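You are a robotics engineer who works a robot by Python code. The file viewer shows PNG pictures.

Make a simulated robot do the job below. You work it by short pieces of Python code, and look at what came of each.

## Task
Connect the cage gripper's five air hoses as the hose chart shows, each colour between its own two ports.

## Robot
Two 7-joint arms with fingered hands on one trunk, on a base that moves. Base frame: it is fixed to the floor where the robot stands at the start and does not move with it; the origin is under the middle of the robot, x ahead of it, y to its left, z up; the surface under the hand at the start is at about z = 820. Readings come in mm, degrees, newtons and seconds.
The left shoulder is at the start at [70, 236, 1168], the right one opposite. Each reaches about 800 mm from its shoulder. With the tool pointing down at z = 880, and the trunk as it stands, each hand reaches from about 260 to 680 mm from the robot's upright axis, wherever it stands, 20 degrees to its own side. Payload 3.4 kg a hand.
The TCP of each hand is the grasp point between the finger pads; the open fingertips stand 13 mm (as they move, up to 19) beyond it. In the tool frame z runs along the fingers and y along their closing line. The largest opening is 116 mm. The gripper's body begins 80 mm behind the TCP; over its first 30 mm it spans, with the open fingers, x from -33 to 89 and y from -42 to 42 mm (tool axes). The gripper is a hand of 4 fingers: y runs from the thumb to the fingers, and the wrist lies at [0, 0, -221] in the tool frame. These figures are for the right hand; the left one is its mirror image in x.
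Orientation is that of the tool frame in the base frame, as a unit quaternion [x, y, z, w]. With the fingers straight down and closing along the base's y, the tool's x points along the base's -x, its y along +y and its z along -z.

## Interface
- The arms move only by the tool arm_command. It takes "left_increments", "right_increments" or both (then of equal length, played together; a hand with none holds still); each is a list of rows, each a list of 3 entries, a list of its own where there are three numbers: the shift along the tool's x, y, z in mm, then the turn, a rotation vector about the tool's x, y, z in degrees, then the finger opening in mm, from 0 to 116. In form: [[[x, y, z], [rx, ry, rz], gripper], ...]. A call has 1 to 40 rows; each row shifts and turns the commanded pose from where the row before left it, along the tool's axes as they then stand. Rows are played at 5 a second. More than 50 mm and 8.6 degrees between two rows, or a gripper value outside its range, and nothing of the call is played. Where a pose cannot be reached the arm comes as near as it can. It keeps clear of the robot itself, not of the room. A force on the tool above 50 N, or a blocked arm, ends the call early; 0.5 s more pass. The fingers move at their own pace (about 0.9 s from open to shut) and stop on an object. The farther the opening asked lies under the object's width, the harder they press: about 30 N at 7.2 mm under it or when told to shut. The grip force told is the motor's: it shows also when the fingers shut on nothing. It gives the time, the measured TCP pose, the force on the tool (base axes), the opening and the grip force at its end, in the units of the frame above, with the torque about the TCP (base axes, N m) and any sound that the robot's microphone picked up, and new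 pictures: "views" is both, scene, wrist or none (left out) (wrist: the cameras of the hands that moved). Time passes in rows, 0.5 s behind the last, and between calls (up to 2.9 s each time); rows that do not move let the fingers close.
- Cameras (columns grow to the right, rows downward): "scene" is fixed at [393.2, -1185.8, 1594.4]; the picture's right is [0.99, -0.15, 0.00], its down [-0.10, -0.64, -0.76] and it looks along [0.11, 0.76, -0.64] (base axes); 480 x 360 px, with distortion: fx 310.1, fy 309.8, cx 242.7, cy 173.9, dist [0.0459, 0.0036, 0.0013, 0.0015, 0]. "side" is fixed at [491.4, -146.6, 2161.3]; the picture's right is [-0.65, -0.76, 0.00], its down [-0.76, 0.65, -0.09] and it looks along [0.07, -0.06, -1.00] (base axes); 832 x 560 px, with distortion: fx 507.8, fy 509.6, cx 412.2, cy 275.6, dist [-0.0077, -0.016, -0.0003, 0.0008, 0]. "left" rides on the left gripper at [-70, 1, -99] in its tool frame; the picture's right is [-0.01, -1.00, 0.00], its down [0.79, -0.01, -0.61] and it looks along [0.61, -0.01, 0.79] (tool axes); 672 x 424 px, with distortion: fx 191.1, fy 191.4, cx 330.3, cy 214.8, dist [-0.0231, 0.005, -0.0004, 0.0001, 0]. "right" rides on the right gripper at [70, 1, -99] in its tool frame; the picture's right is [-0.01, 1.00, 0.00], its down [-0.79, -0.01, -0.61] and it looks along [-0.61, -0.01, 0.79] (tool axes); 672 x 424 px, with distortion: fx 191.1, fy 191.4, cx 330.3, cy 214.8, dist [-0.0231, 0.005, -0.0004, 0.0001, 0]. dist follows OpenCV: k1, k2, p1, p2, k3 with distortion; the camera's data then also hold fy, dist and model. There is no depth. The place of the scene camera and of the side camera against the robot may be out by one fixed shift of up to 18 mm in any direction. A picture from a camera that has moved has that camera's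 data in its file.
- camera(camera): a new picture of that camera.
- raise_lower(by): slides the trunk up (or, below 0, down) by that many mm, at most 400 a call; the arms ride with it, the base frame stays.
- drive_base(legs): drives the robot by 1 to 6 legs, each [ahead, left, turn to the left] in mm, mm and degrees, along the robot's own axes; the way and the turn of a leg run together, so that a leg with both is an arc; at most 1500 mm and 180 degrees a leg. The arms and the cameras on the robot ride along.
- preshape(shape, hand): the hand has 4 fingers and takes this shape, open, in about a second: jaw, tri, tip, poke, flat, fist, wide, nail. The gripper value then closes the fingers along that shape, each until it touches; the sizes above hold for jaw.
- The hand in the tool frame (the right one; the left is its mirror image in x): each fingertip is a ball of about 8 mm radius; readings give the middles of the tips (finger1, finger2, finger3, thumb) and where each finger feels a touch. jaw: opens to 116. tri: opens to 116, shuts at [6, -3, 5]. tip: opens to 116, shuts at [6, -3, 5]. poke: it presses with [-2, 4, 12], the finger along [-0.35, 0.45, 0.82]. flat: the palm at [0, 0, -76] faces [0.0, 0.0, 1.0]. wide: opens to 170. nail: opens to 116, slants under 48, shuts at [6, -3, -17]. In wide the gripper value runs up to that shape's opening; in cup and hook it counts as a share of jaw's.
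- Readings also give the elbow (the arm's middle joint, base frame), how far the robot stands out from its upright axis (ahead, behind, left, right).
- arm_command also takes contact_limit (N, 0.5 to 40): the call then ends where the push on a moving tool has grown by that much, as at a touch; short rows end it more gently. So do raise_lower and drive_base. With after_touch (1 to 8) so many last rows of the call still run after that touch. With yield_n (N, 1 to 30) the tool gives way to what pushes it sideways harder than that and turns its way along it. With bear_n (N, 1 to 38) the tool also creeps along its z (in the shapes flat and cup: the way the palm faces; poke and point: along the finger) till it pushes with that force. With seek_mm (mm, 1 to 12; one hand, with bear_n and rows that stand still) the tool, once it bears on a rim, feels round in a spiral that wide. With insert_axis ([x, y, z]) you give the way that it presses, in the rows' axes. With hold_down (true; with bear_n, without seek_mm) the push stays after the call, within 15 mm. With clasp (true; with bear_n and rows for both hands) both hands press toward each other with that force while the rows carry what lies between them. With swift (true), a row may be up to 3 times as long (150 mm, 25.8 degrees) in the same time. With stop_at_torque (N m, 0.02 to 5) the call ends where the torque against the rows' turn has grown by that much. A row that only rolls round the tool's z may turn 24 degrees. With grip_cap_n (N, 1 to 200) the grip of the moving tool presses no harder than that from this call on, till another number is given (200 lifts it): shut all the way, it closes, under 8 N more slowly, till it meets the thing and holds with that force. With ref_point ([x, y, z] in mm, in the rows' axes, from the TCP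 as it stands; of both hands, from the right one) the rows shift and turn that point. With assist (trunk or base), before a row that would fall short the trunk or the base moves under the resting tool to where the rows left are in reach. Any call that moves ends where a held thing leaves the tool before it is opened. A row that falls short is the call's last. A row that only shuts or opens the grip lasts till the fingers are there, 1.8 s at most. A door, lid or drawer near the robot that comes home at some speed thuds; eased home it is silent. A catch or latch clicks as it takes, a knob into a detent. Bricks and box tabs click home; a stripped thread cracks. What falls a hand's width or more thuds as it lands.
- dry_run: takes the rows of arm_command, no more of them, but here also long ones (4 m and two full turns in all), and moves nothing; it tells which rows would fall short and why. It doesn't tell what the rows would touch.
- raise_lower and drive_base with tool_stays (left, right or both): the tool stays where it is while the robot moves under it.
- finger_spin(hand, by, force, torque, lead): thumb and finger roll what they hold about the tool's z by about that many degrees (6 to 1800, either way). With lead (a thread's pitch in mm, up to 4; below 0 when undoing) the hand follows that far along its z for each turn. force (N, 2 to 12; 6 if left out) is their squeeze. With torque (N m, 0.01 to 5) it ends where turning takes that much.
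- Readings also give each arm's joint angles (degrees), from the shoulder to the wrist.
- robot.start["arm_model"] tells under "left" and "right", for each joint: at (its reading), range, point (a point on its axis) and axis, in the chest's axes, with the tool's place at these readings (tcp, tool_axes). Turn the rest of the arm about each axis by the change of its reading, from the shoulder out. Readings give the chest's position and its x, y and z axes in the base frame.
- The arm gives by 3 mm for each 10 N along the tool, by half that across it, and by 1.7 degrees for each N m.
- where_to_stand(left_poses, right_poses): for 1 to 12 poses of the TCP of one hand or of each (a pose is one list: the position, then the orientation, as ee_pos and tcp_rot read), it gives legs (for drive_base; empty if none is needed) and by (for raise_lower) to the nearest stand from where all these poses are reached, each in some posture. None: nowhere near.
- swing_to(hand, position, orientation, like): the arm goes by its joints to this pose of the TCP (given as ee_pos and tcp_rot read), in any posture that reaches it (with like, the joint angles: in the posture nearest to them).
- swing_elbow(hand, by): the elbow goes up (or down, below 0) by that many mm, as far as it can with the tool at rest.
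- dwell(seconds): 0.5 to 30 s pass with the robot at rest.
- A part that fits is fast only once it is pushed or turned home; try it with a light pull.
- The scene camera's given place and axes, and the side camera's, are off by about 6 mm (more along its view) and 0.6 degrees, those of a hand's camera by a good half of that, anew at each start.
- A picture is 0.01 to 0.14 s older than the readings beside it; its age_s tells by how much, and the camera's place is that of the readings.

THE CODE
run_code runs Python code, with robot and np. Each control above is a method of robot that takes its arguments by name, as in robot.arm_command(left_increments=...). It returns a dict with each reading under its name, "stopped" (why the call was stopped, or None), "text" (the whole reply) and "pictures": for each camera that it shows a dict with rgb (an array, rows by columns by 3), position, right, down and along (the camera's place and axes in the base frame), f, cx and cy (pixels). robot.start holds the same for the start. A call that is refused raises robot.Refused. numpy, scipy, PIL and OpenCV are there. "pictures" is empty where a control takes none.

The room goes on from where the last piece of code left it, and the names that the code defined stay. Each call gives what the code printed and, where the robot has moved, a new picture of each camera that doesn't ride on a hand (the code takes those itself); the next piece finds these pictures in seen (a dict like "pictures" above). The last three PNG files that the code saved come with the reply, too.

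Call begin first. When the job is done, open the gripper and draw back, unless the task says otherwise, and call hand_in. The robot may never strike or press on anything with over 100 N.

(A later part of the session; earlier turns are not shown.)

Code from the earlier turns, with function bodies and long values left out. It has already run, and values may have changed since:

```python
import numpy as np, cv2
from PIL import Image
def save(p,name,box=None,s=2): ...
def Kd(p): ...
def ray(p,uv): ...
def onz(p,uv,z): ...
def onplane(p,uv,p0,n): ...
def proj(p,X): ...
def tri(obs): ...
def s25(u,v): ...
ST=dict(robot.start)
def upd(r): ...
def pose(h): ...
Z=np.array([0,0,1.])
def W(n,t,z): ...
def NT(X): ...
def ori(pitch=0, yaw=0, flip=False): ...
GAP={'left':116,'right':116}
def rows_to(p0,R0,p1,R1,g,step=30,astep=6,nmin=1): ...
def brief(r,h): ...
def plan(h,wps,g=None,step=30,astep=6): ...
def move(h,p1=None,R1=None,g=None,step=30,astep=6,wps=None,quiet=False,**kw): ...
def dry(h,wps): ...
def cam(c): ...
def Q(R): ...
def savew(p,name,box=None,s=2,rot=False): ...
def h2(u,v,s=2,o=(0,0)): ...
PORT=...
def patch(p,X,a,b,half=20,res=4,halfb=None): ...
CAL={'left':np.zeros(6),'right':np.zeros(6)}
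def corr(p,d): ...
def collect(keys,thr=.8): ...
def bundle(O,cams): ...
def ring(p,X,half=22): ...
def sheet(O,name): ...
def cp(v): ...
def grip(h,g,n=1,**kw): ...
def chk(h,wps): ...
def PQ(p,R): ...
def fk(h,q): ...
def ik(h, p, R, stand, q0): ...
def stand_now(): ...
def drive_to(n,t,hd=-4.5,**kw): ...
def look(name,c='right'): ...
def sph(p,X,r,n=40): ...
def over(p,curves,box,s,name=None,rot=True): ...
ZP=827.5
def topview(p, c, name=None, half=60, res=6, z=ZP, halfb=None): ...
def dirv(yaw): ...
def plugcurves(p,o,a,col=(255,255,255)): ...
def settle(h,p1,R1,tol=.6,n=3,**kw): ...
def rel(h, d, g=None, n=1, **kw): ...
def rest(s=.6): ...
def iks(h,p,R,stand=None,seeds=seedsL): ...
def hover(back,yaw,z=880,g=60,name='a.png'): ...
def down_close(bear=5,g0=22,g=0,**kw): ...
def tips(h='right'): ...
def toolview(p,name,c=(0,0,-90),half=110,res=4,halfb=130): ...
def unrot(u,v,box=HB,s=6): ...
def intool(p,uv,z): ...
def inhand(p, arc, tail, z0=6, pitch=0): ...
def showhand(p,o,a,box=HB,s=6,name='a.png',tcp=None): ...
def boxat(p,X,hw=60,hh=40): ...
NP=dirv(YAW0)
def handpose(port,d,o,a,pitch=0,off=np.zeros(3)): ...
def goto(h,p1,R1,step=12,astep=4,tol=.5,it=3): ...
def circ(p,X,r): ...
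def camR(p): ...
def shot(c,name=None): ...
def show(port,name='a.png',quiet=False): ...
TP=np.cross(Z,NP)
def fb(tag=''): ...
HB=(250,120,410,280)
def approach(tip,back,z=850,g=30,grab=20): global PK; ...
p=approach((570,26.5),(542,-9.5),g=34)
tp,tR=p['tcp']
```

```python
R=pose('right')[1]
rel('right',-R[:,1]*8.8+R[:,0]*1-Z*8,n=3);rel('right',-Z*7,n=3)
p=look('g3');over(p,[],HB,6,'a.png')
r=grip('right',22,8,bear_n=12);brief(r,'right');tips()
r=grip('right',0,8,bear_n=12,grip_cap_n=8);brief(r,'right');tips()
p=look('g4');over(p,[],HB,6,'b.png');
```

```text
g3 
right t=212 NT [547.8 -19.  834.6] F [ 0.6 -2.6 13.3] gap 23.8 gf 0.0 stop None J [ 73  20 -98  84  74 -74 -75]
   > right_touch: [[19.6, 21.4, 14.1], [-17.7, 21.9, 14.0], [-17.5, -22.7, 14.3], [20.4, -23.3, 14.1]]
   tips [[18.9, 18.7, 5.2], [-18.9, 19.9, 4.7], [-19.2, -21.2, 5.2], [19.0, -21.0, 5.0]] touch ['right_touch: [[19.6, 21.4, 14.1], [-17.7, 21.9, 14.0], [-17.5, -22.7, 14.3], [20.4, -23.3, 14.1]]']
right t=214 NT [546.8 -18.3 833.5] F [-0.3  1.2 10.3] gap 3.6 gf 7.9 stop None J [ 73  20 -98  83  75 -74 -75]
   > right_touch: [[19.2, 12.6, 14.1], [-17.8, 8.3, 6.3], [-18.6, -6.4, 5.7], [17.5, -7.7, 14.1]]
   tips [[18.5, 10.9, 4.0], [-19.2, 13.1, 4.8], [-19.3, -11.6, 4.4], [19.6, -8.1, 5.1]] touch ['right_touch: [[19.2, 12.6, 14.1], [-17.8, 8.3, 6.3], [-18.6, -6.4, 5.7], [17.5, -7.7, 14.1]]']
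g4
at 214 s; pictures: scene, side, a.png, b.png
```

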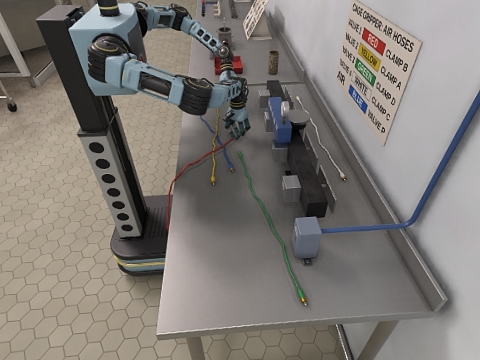

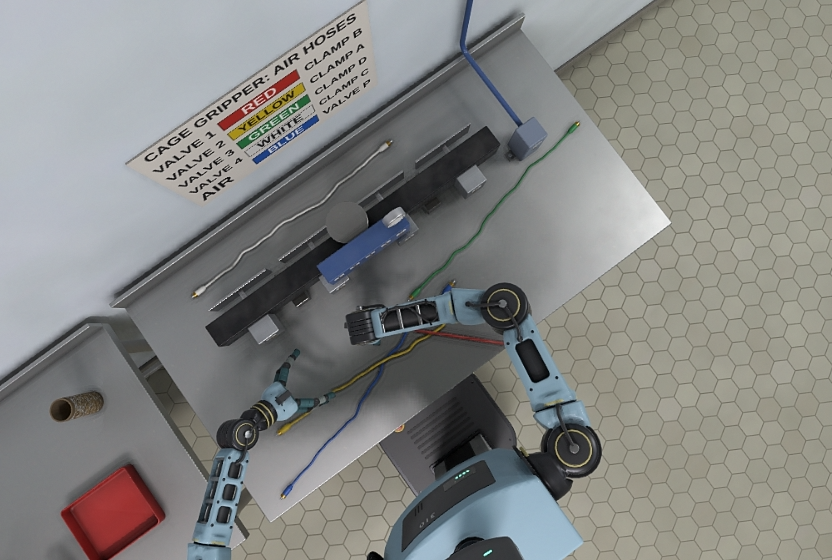

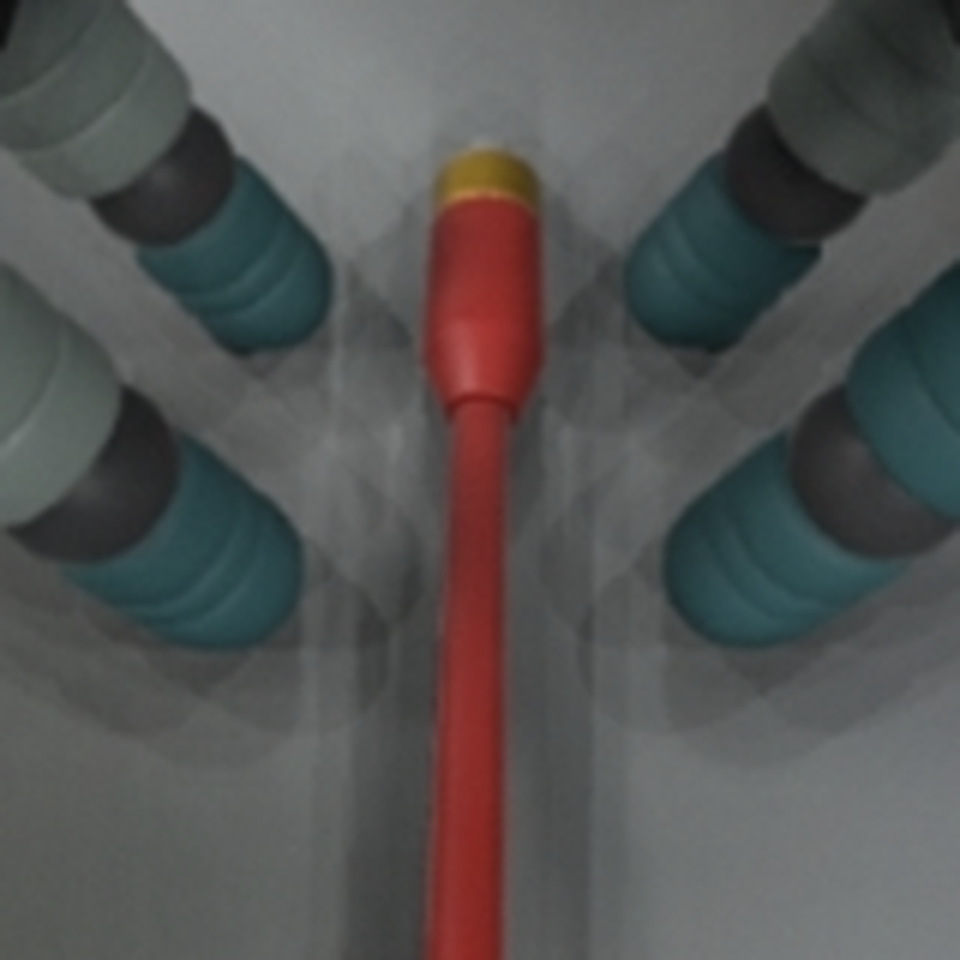

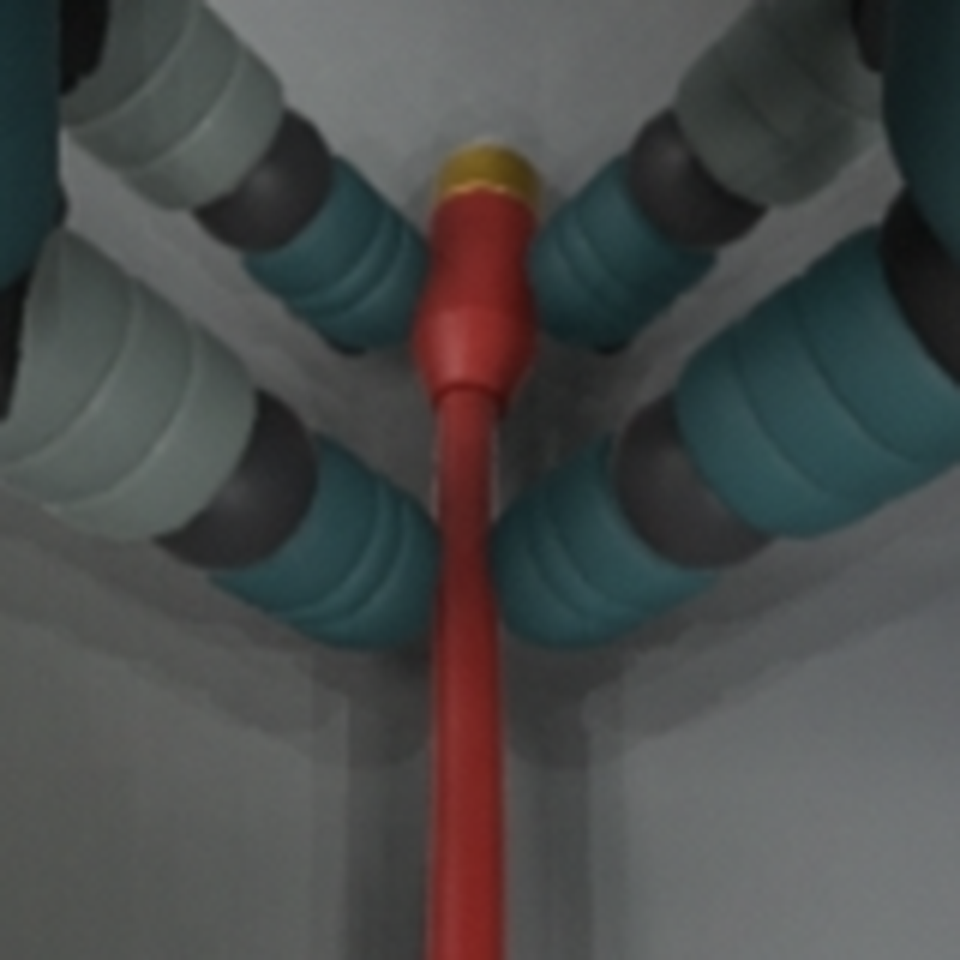

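```python
import re
def touch(h='right',n=4):
    # mean touch points and tips over a few readings
    A=[];
    for i in range(n):
        r=rest(.5);ln=[l for l in r['text'].split('\n') if l.startswith(h+'_touch')]
        t=eval(re.sub(r'(?<=[\[ ])-(?=[,\]])','[np.nan]*3',ln[0].split(':',1)[1])) if ln else [[np.nan]*3]*4
        A.append(t)
    A=np.array(A,float);print('  touch',np.round(A.mean(0),1).tolist(),'tips',ST[h+'_fingertips'],'gap',ST[h+'_finger_gap'],ST[h+'_grasp_force'])
r=grip('right',0,6,bear_n=12,grip_cap_n=18);brief(r,'right');tips()
rel('right',Z*20,n=5);touch()
p=look('g5');over(p,[],HB,6,'a.png')
move('left',W(480,330,960),ori(40,-85,True),quiet=True)
```

```text
right t=215 NT [546.8 -18.4 833.4] F [-0.6  1.1 11.2] gap 3.7 gf 17.9 stop None J [ 73  20 -98  83  75 -74 -76]
   > right_touch: [[19.6, 12.3, 13.9], [-17.8, 8.0, 4.7], [-19.6, -7.0, 5.0], [17.7, -7.4, 14.2]]
   tips [[19.4, 11.5, 3.8], [-18.9, 12.0, 3.5], [-18.9, -12.4, 5.0], [18.9, -7.4, 4.6]] touch ['right_touch: [[19.6, 12.3, 13.9], [-17.8, 8.0, 4.7], [-19.6, -7.0, 5.0], [17.7, -7.4, 14.2]]']
  touch [[nan, nan, nan], [-18.0, 7.0, 5.2], [-19.0, -7.1, 5.1], [nan, nan, nan]] tips [[19.4, 11.5, 3.8], [-18.9, 12.0, 3.5], [-19.3, -10.8, 4.8], [19.1, -8.6, 4.9]] gap 3.6 17.7
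g5
at 222 s; pictures: scene, side, a.png
```

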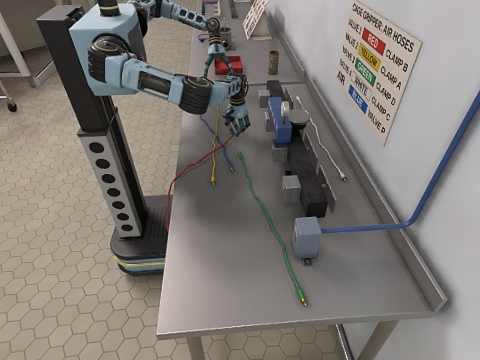

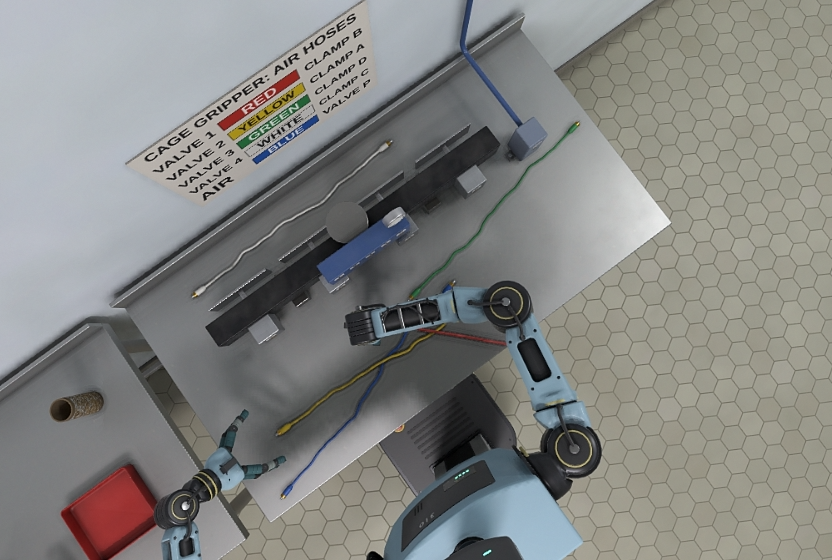

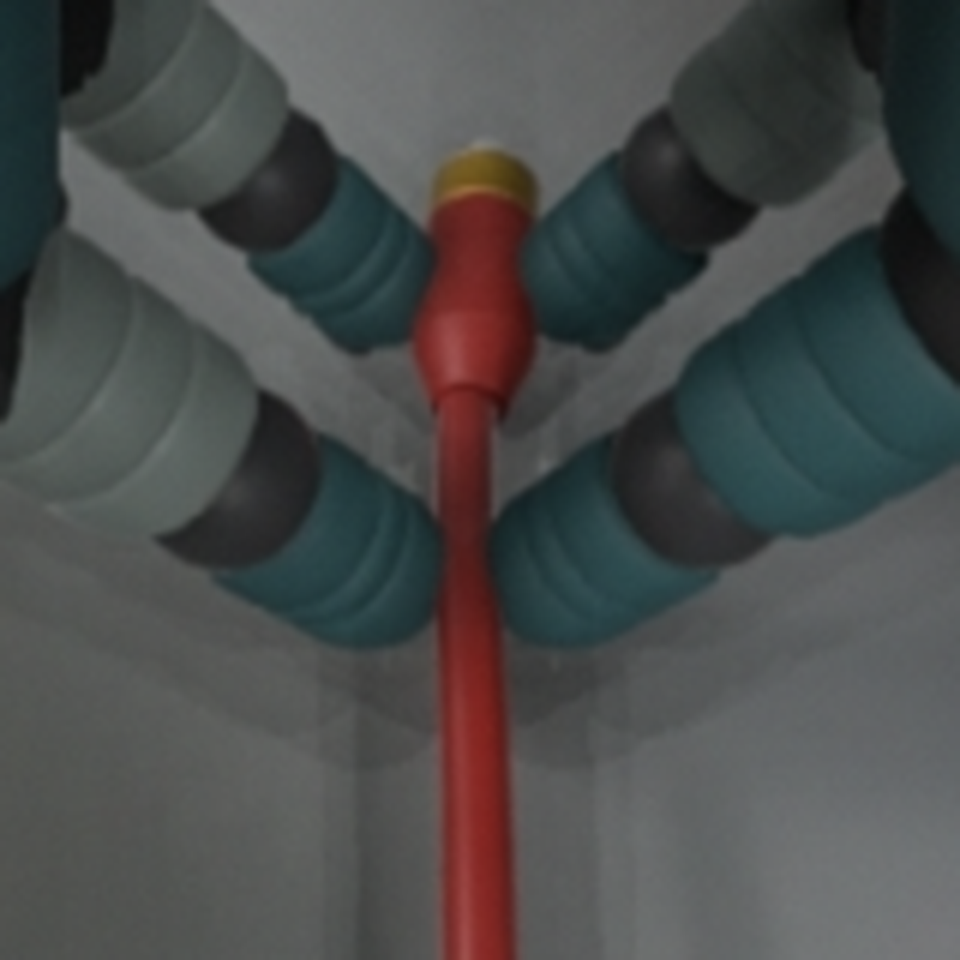

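```python
o,a=inhand(p,(485,149),(470,402),z0=5.6)
w=[(W(555,-18,880),ori(0,40)),handpose('B',50,o,a,2.5)]
move('right',wps=w,step=10,astep=4)
move('left',W(570,110,890),ori(45,-75,True),quiet=True);touch()
p=look('g6');over(p,plugcurves(p,p['tcp'][0]+p['tcp'][1]@o,p['tcp'][1]@a),HB,6,'b.png')
e=show('B','a.png')
```

```text
front [-36.2  -0.3   5.6] tail [-3.2  1.6  5.6] len 33.0 yaw -3.4
right t=225 NT [577.6 -17.4 880.2] F [-0.2 -0.3  0.4] gap 3.6 gf 17.9 stop None J [ 74  20 -92  82  74 -80 -30]
   > right_touch: [-, [-17.5, 6.7, 5.2], [-19.1, -6.7, 4.7], -]
    err 0.8 mm 0.6 deg
  touch [[nan, nan, nan], [-17.6, 7.4, 5.2], [-19.0, -6.4, 5.2], [nan, nan, nan]] tips [[19.4, 11.5, 3.8], [-18.9, 12.0, 3.5], [-19.3, -10.8, 4.8], [19.1, -8.6, 4.9]] gap 3.6 17.6
g6 C(0.1,1.1) B(0.1,1.1) 4(0.1,0.9) P(0.2,1.0)
cur C(0.1,1.1) B(0.1,1.1) 4(0.1,0.9) P(0.2,1.0)
pin tip - ring [-41.2  -0.2  -0.4] score 0.99 yaw 0.6 pitch 2.8
at 230 s; pictures: scene, side, b.png, a.png
```

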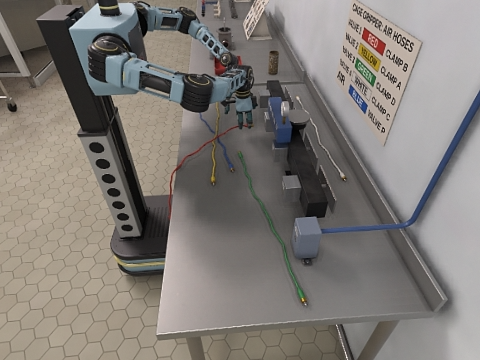

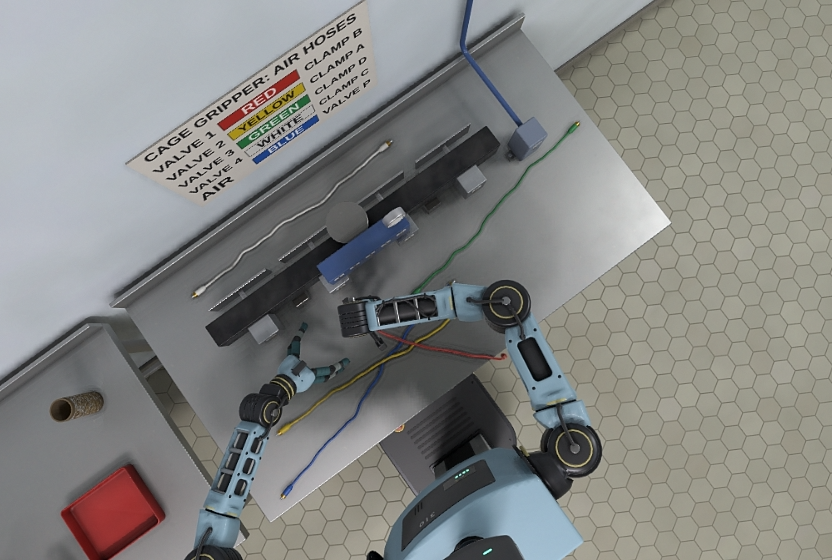

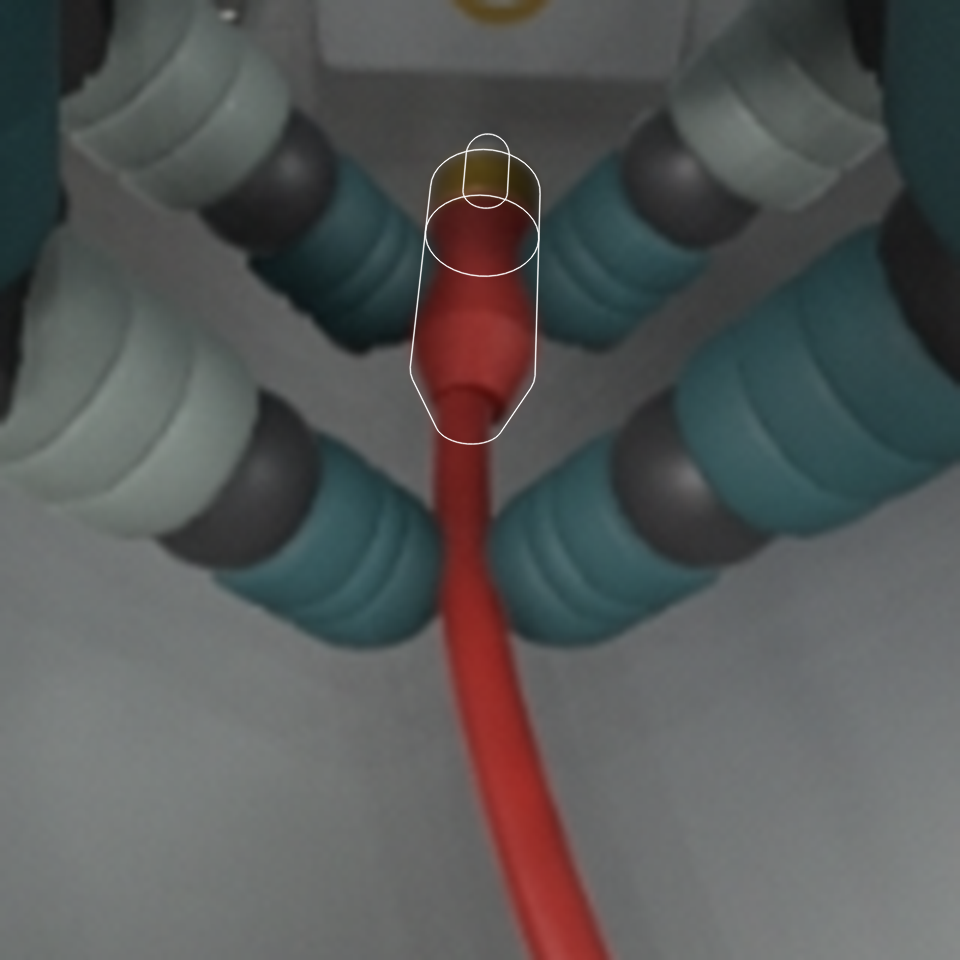

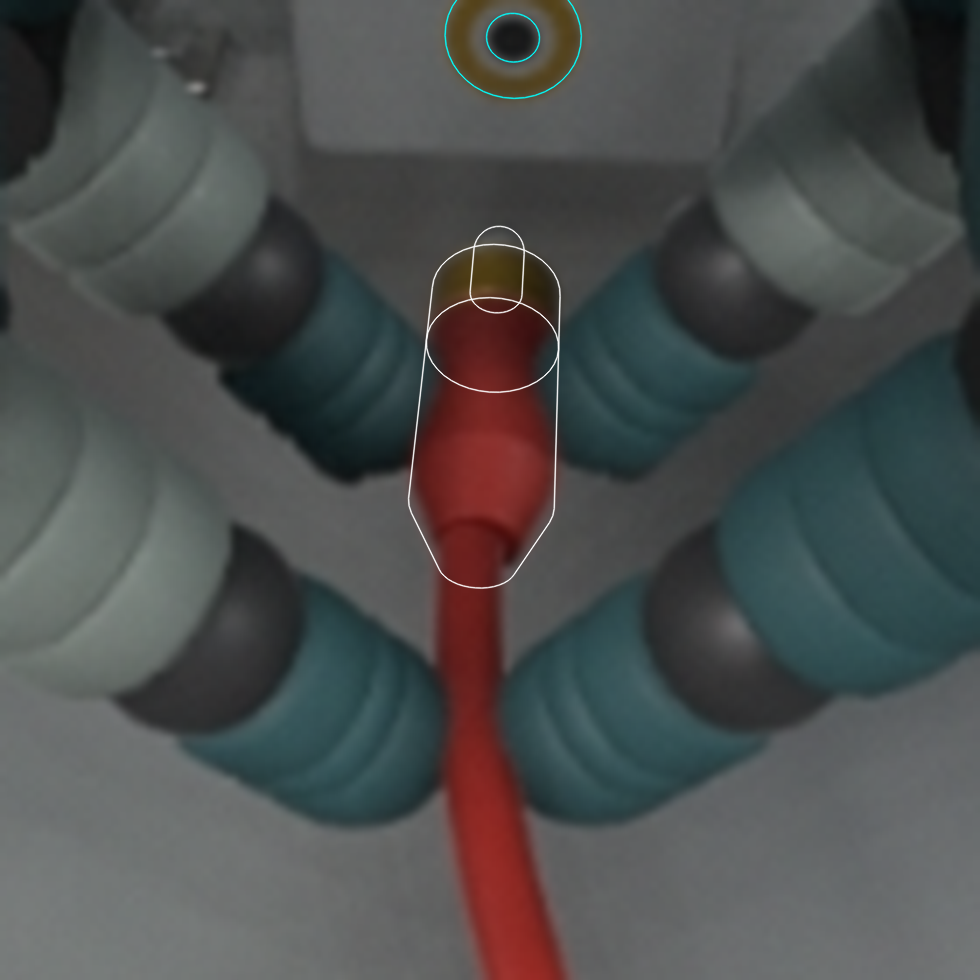

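```python
rel('right',NP*(-14-e[0])-TP*e[1]-Z*e[2],n=5);rest()
e=show('B',None)
rel('right',NP*(-4-e[0])-TP*e[1],n=4);rest()
def side(port,name=None,hw=45,hh=25,s=12):
    pl=shot('left');q=corr(pl,CAL['left']);b=boxat(q,PORT[port]-NP*22,hw,hh)
    return over(q,[],b,s,name)
side('B','b.png');e=show('B','a.png')
```

```text
cur C(0.0,0.3) B(0.3,0.4) A(-0.5,0.2) 4(0.3,0.1)
pin tip - ring [-14.6   0.2   0.1] score 0.98 yaw 0.5 pitch 2.7
cur C(0.3,1.7) B(0.8,1.1) A(0.8,0.7) 3(1.4,0.9) 4(0.6,1.6)
pin tip - ring [-4.4 -0.4  0.6] score 0.77 yaw 0.6 pitch 2.7
at 235 s; pictures: scene, side, b.png, a.png
```

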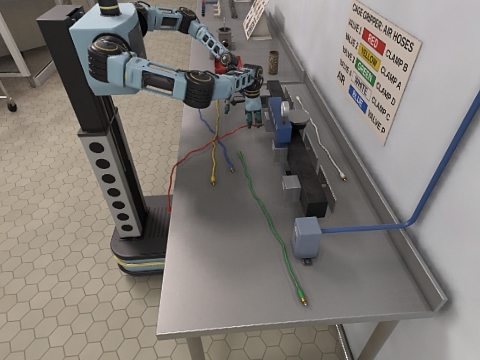

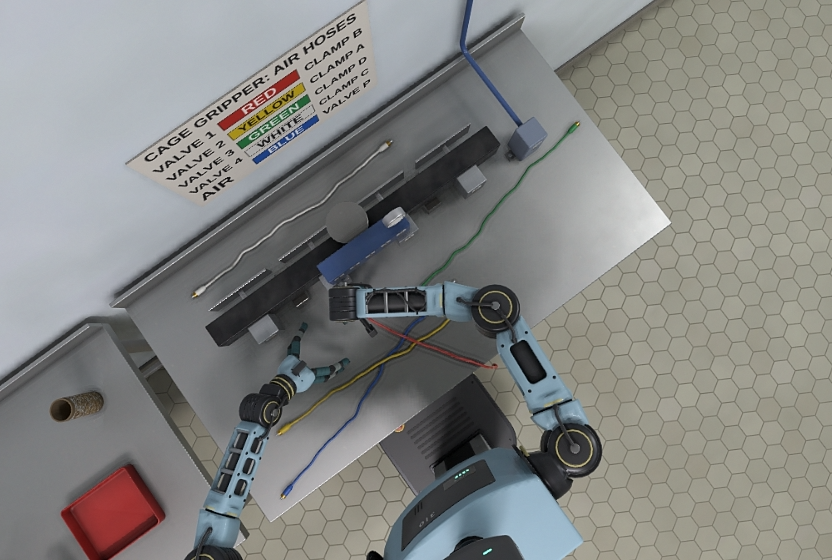

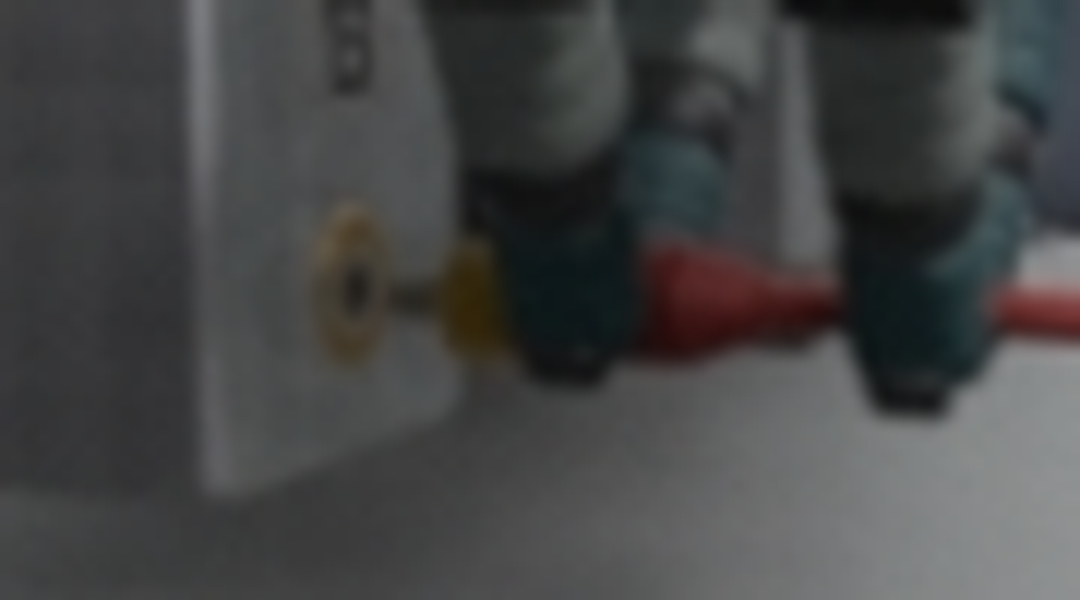

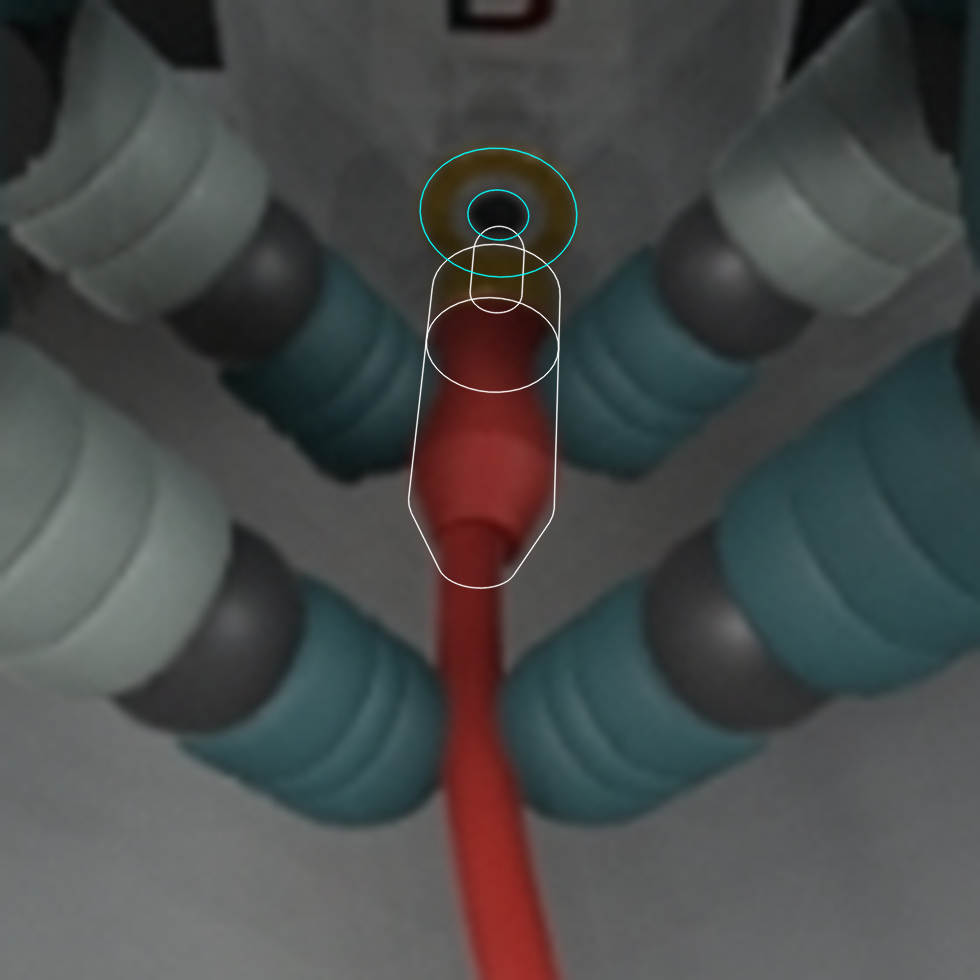

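```python
def mf():
    r=rest(.6);return NT(r.get('right_mean force',r['right_wrist_force']))
def steps(port,n,d=1.5,flim=5,useleft=True,name='a.png'):
    ims=[]
    for i in range(n):
        rel('right',NP*d,n=1);F=mf();fb('%d mean %s'%(i,F));tips()
        p=shot('right');im=over(p,[],(290,175,370,255),4)
        if useleft: im=np.hstack([im,cv2.resize(side(port,None,36,24,8),(480,320))])
        ims.append(im)
        if np.linalg.norm(F)>flim: break
    ims+=[ims[0]*0]*(-len(ims)%2)
    Image.fromarray(np.vstack([np.hstack(ims[i:i+2]) for i in range(0,len(ims),2)])).save(name)
rel('right',Z*.9+TP*.2)
steps('B',6,flim=2.5)
```

```text
0 mean [-0.1 -0.4 -0.1] tip [-2.6  0.   1.3] F [-0.9 -0.5  0.6] Tq [-0.01, -0.01, 0.03] gap 3.6 18.1  []
   tips [[19.4, 11.5, 3.8], [-18.9, 12.0, 3.5], [-19.3, -10.8, 4.8], [19.1, -8.6, 4.9]] touch ['right_touch: [-, [-18.2, 6.3, 5.3], [-18.9, -6.5, 4.8], -]']
1 mean [-0.3 -0.4 -0.1] tip [-1.4  0.3  1.7] F [-0.5  0.6  1. ] Tq [0.01, -0.02, 0.05] gap 3.6 18.1  []
   tips [[19.4, 11.5, 3.8], [-18.9, 12.0, 3.5], [-19.3, -10.8, 4.8], [19.1, -8.6, 4.9]] touch ['right_touch: [-, [-17.0, 6.9, 5.0], [-19.4, -6.3, 4.2], -]']
2 mean [-1.  -0.2  0.3] tip [0.6 0.6 0.3] F [-0.  -0.6  0.4] Tq [-0.01, -0.02, 0.02] gap 3.6 18.2  []
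   tips [[19.4, 11.5, 3.8], [-18.9, 12.0, 3.5], [-19.3, -10.8, 4.8], [19.1, -8.6, 4.9]] touch ['right_touch: [-, [-18.1, 6.7, 5.0], [-18.6, -5.5, 5.3], -]']
3 mean [-2.4  0.6 -0.3] tip [ 1.8 -1.4  0.8] F [-2.6  0.8  0. ] Tq [0.03, 0.02, 0.07] gap 3.6 17.8  []
   tips [[19.4, 11.5, 3.8], [-18.9, 12.0, 3.5], [-19.3, -10.8, 4.8], [19.1, -8.6, 4.9]] touch ['right_touch: [-, [-17.6, 7.5, 4.8], [-18.6, -6.5, 5.6], -]']
at 241 s; pictures: scene, side, a.png
```

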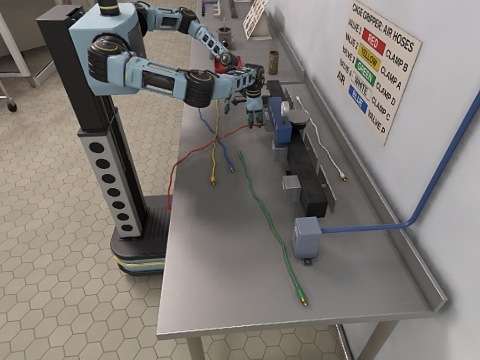

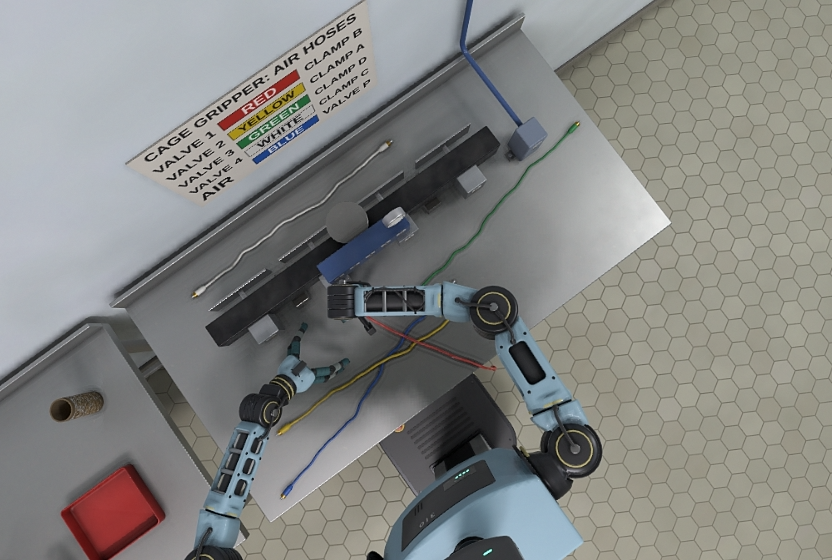

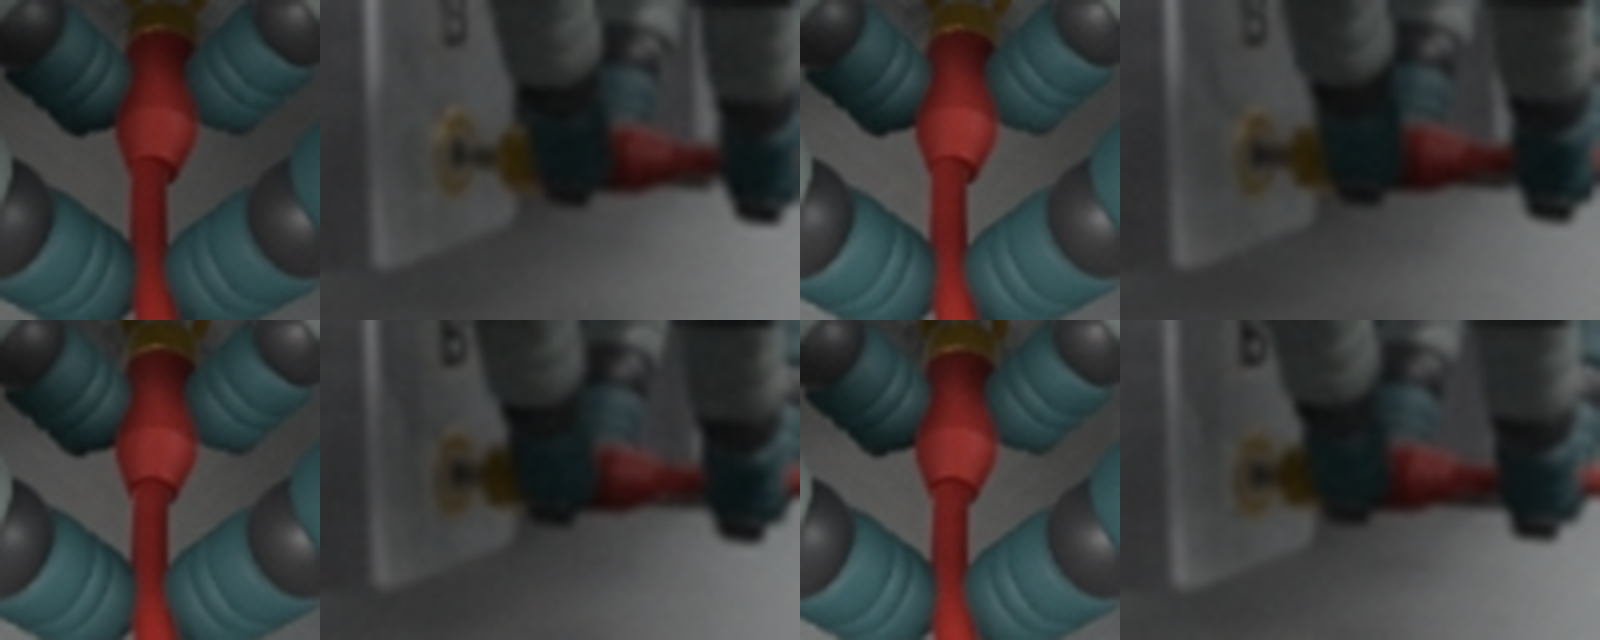

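```python
def steps(port,n,d=1.5,flim=5,useleft=True,name='a.png'):
    ims=[]
    for i in range(n):
        r=rel('right',NP*d,n=1);snd=[l for l in r['text'].split('\n') if not re.match(r'(time|left|right|trunk|robot x|stands|chest)',l)]
        F=mf();fb('%d mean %s'%(i,F));
        if snd: print('    ',snd)
        p=shot('right');im=over(p,[],(290,185,370,265),4)
        if useleft: im=np.hstack([im,cv2.resize(side(port,None,36,24,8),(480,320))])
        ims.append(im)
        if np.linalg.norm(F)>flim: break
    tips()
    k=2 if useleft else 4
    ims+=[ims[0]*0]*(-len(ims)%k)
    im=np.vstack([np.hstack(ims[i:i+k]) for i in range(0,len(ims),k)])
    Image.fromarray((255*(im/255.)**.7).astype(np.uint8)).save(name)
steps('B',6,d=1.2,flim=6)
```

```text
0 mean [-3.3 -0.3  0.1] tip [2.1 0.4 1.9] F [-4.3 -0.4  0. ] Tq [-0.02, -0.0, 0.02] gap 3.6 17.5  []
1 mean [-4.3 -0.7  0.6] tip [ 3.4 -0.9  1.8] F [-4.3 -0.8  0.3] Tq [-0.01, -0.0, 0.0] gap 3.6 18.5  []
2 mean [-5.7 -0.8  0.5] tip [ 4.3 -0.2  2.4] F [-5.5 -0.8  0.1] Tq [-0.02, -0.0, -0.03] gap 3.6 18.7  []
3 mean [-7.2 -0.   0.7] tip [4.7 0.1 0.8] F [-7.4 -0.4  1. ] Tq [-0.01, 0.05, 0.06] gap 3.6 18.0  []
   tips [[19.4, 11.5, 3.8], [-18.9, 12.0, 3.5], [-19.3, -10.8, 4.8], [17.6, -8.2, 5.1]] touch ['right_touch: [-, [-18.1, 7.2, 5.2], [-18.9, -6.5, 5.5], -]']
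at 245 s; pictures: scene, side, a.png
```

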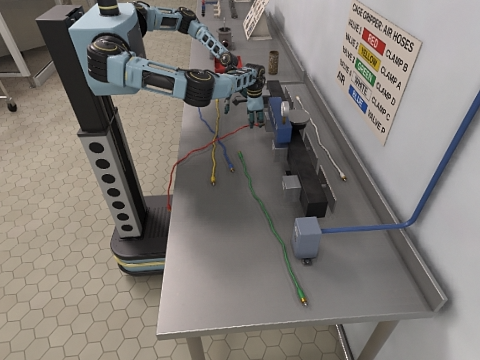

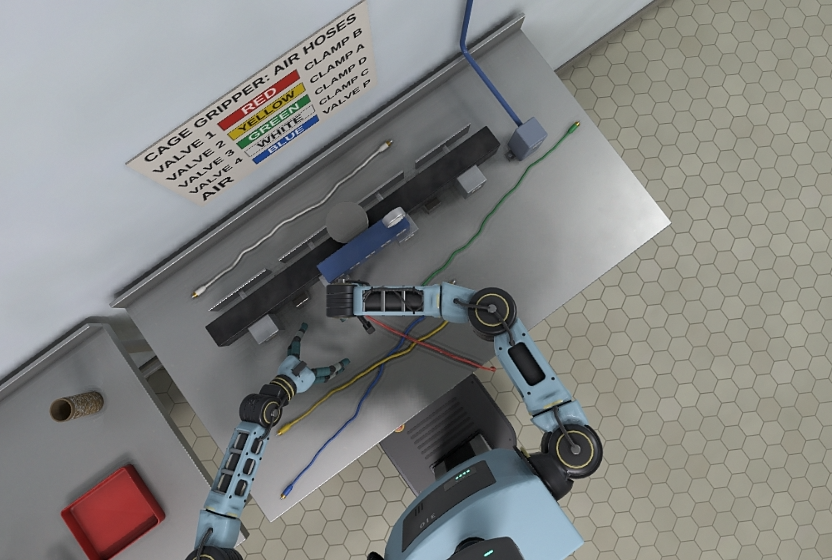

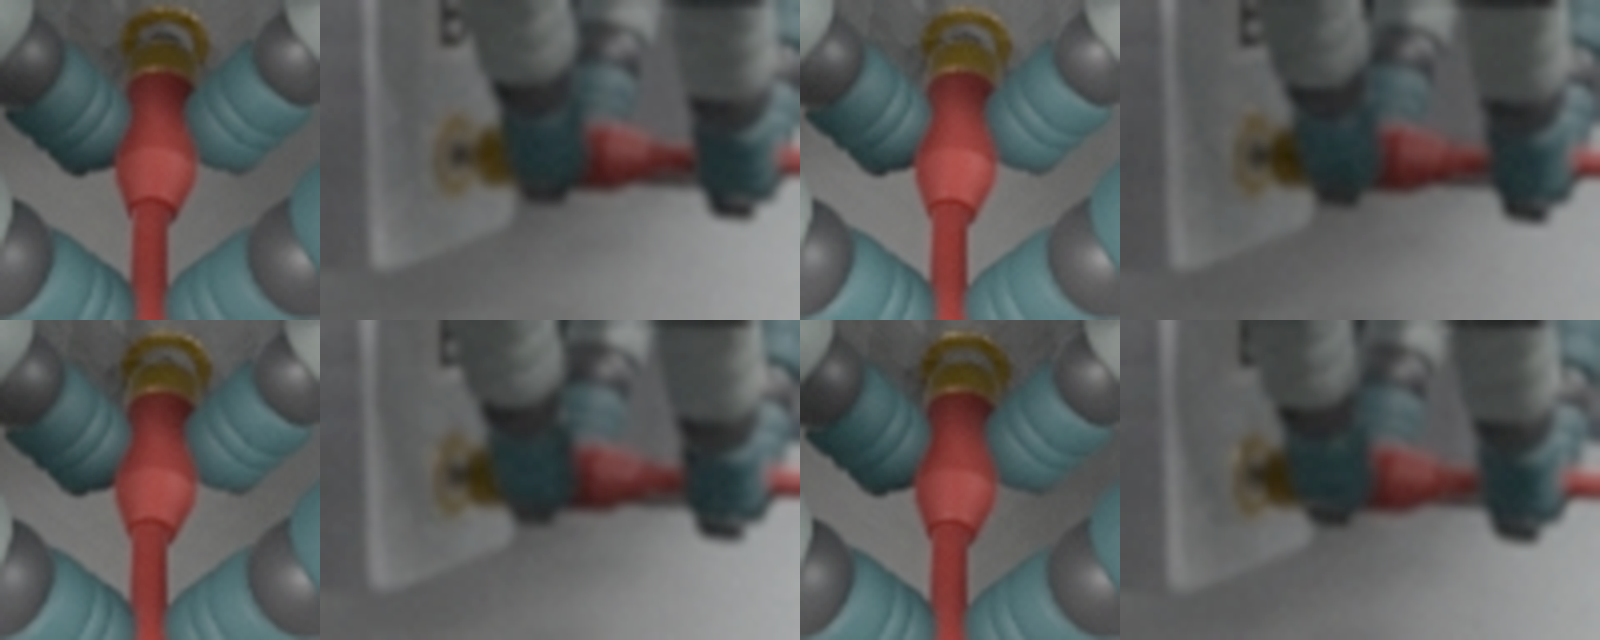

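```python
steps('B',8,d=1.2,flim=15)
```

```text
0 mean [-8.7 -0.4  0.5] tip [5.1 0.1 0.6] F [-8.4 -0.2  1.3] Tq [-0.03, -0.01, 0.0] gap 3.6 17.6  []
1 mean [-10.   -1.2   0.6] tip [5.6 0.6 1.7] F [-10.4  -1.9   0.6] Tq [0.01, 0.0, 0.01] gap 3.6 17.6  []
2 mean [-9.5 -0.6  1. ] tip [7.9 0.8 0.6] F [-8.5 -0.4  0.2] Tq [-0.0, 0.01, 0.01] gap 3.6 18.1  []
3 mean [-9.3 -0.3  1.1] tip [ 9.1 -0.5  0.4] F [-9.  -0.3  1.6] Tq [0.02, -0.03, 0.02] gap 3.6 17.6  []
     ['heard: snap']
4 mean [-9.8 -0.2  1.4] tip [10.8 -0.2  0.5] F [-8.9  0.1  0.9] Tq [-0.03, -0.03, 0.03] gap 3.6 18.5  []
5 mean [-11.4  -0.2   1.5] tip [11.  -0.2  0.5] F [-12.4  -0.2   0.8] Tq [0.01, -0.03, 0.08] gap 3.6 17.9  []
6 mean [-15.    0.2   1.8] tip [11.7  0.5  0.8] F [-15.2   0.8   1.7] Tq [-0.03, 0.03, 0.05] gap 3.6 18.0  []
   tips [[19.4, 11.5, 3.8], [-18.9, 12.0, 3.5], [-19.3, -10.8, 4.8], [17.6, -8.2, 5.1]] touch ['right_touch: [-, [-18.7, 6.9, 5.0], [-19.1, -6.4, 4.5], -]']
at 254 s; pictures: scene, side, a.png
```

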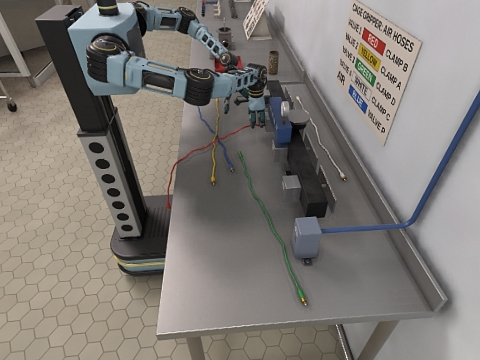

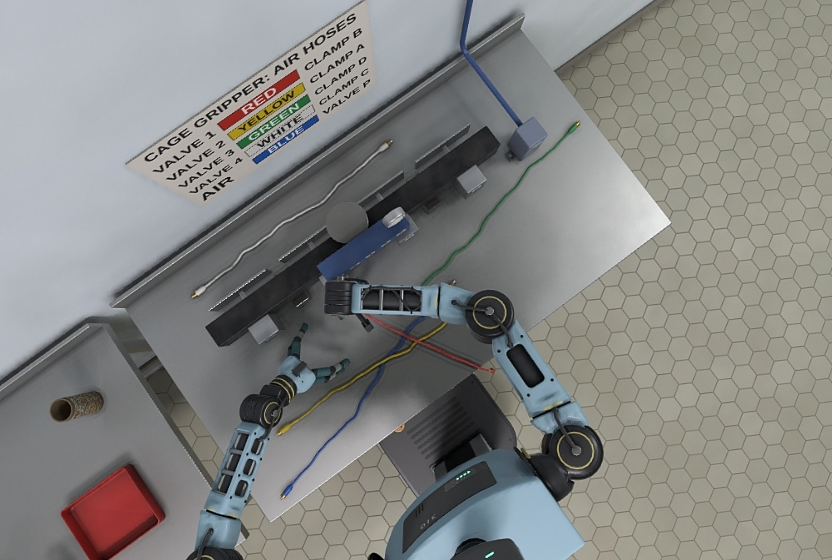

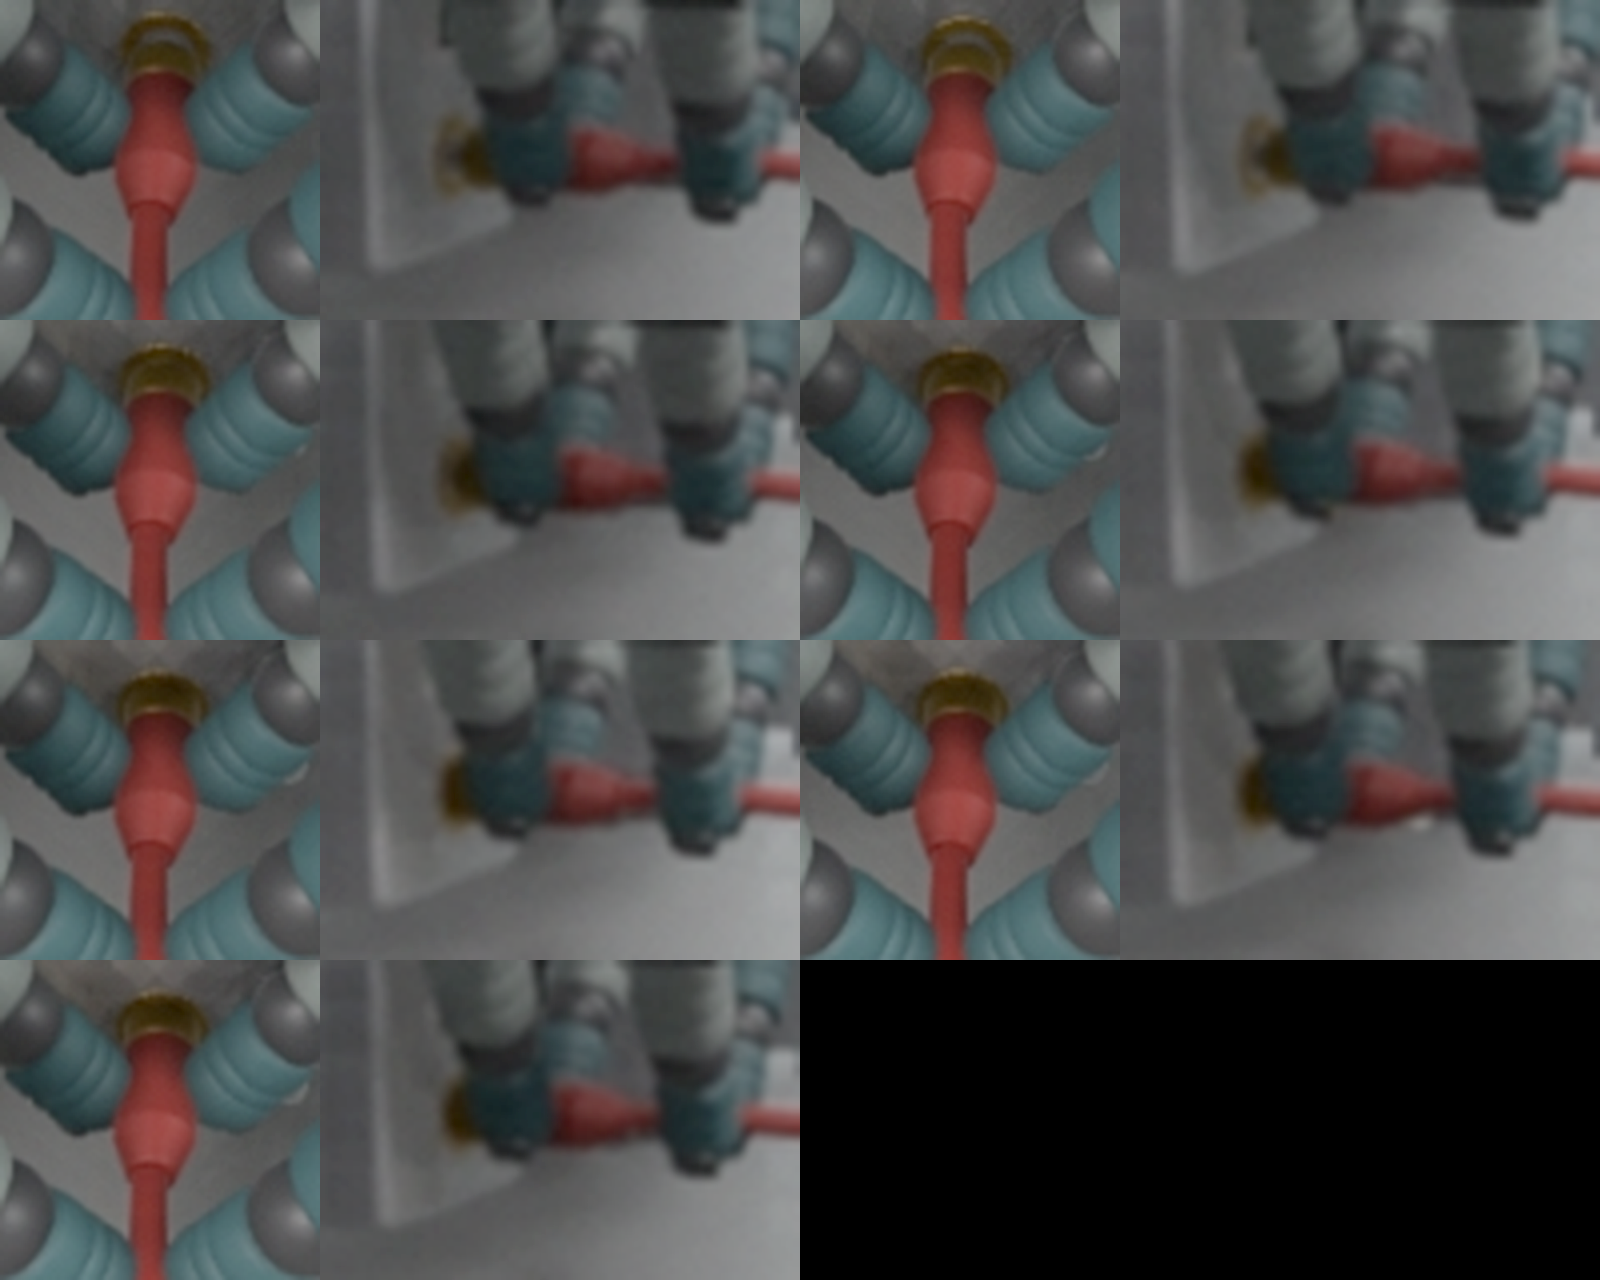

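```python
steps('B',8,d=-1.0,flim=99) if False else None
def pull(fmax=4,n=10):
    for i in range(n):
        r=rel('right',-NP*1.0,n=1);F=mf();fb('pull %d mean %s'%(i,F))
        if F[0]>fmax: break
    return F
F=pull()
side('B','a.png');
```

```text
pull 0 mean [-13.1   0.4   1.6] tip [11.6  0.5  0.7] F [-13.1  -0.2   1.6] Tq [0.05, -0.02, 0.05] gap 3.6 18.2  []
pull 1 mean [-10.1   0.    1.8] tip [11.4  0.7  0.8] F [-9.8  0.1  1.5] Tq [0.05, -0.01, 0.03] gap 3.6 17.9  []
pull 2 mean [-7.4 -0.1  1.4] tip [11.2  0.7  0.8] F [-6.3  0.4  1.3] Tq [0.02, -0.02, 0.03] gap 3.6 17.9  []
pull 3 mean [-4.8  0.   1.4] tip [10.1  1.2  1.5] F [-4.8 -0.2  1.4] Tq [0.01, -0.02, 0.0] gap 3.6 17.1  []
pull 4 mean [-1.6  0.3  1.7] tip [9.9 1.2 1.7] F [-2.1 -0.5  1.7] Tq [0.0, -0.05, 0.04] gap 3.6 18.3  []
pull 5 mean [-1.2  0.3  1.4] tip [9.9 1.2 1.7] F [-1.4  0.7  1.3] Tq [-0.0, -0.08, 0.0] gap 3.6 18.6  []
pull 6 mean [2.1 0.2 2.2] tip [9.6 1.2 1.5] F [ 3.3 -0.   1.3] Tq [0.03, -0.11, 0.01] gap 3.6 18.3  []
pull 7 mean [5.4 0.4 1.4] tip [ 9.8 -0.6  1.1] F [5.5 0.2 1.8] Tq [0.03, -0.11, -0.03] gap 3.6 18.2  []
at 262 s; pictures: scene, side, a.png
```

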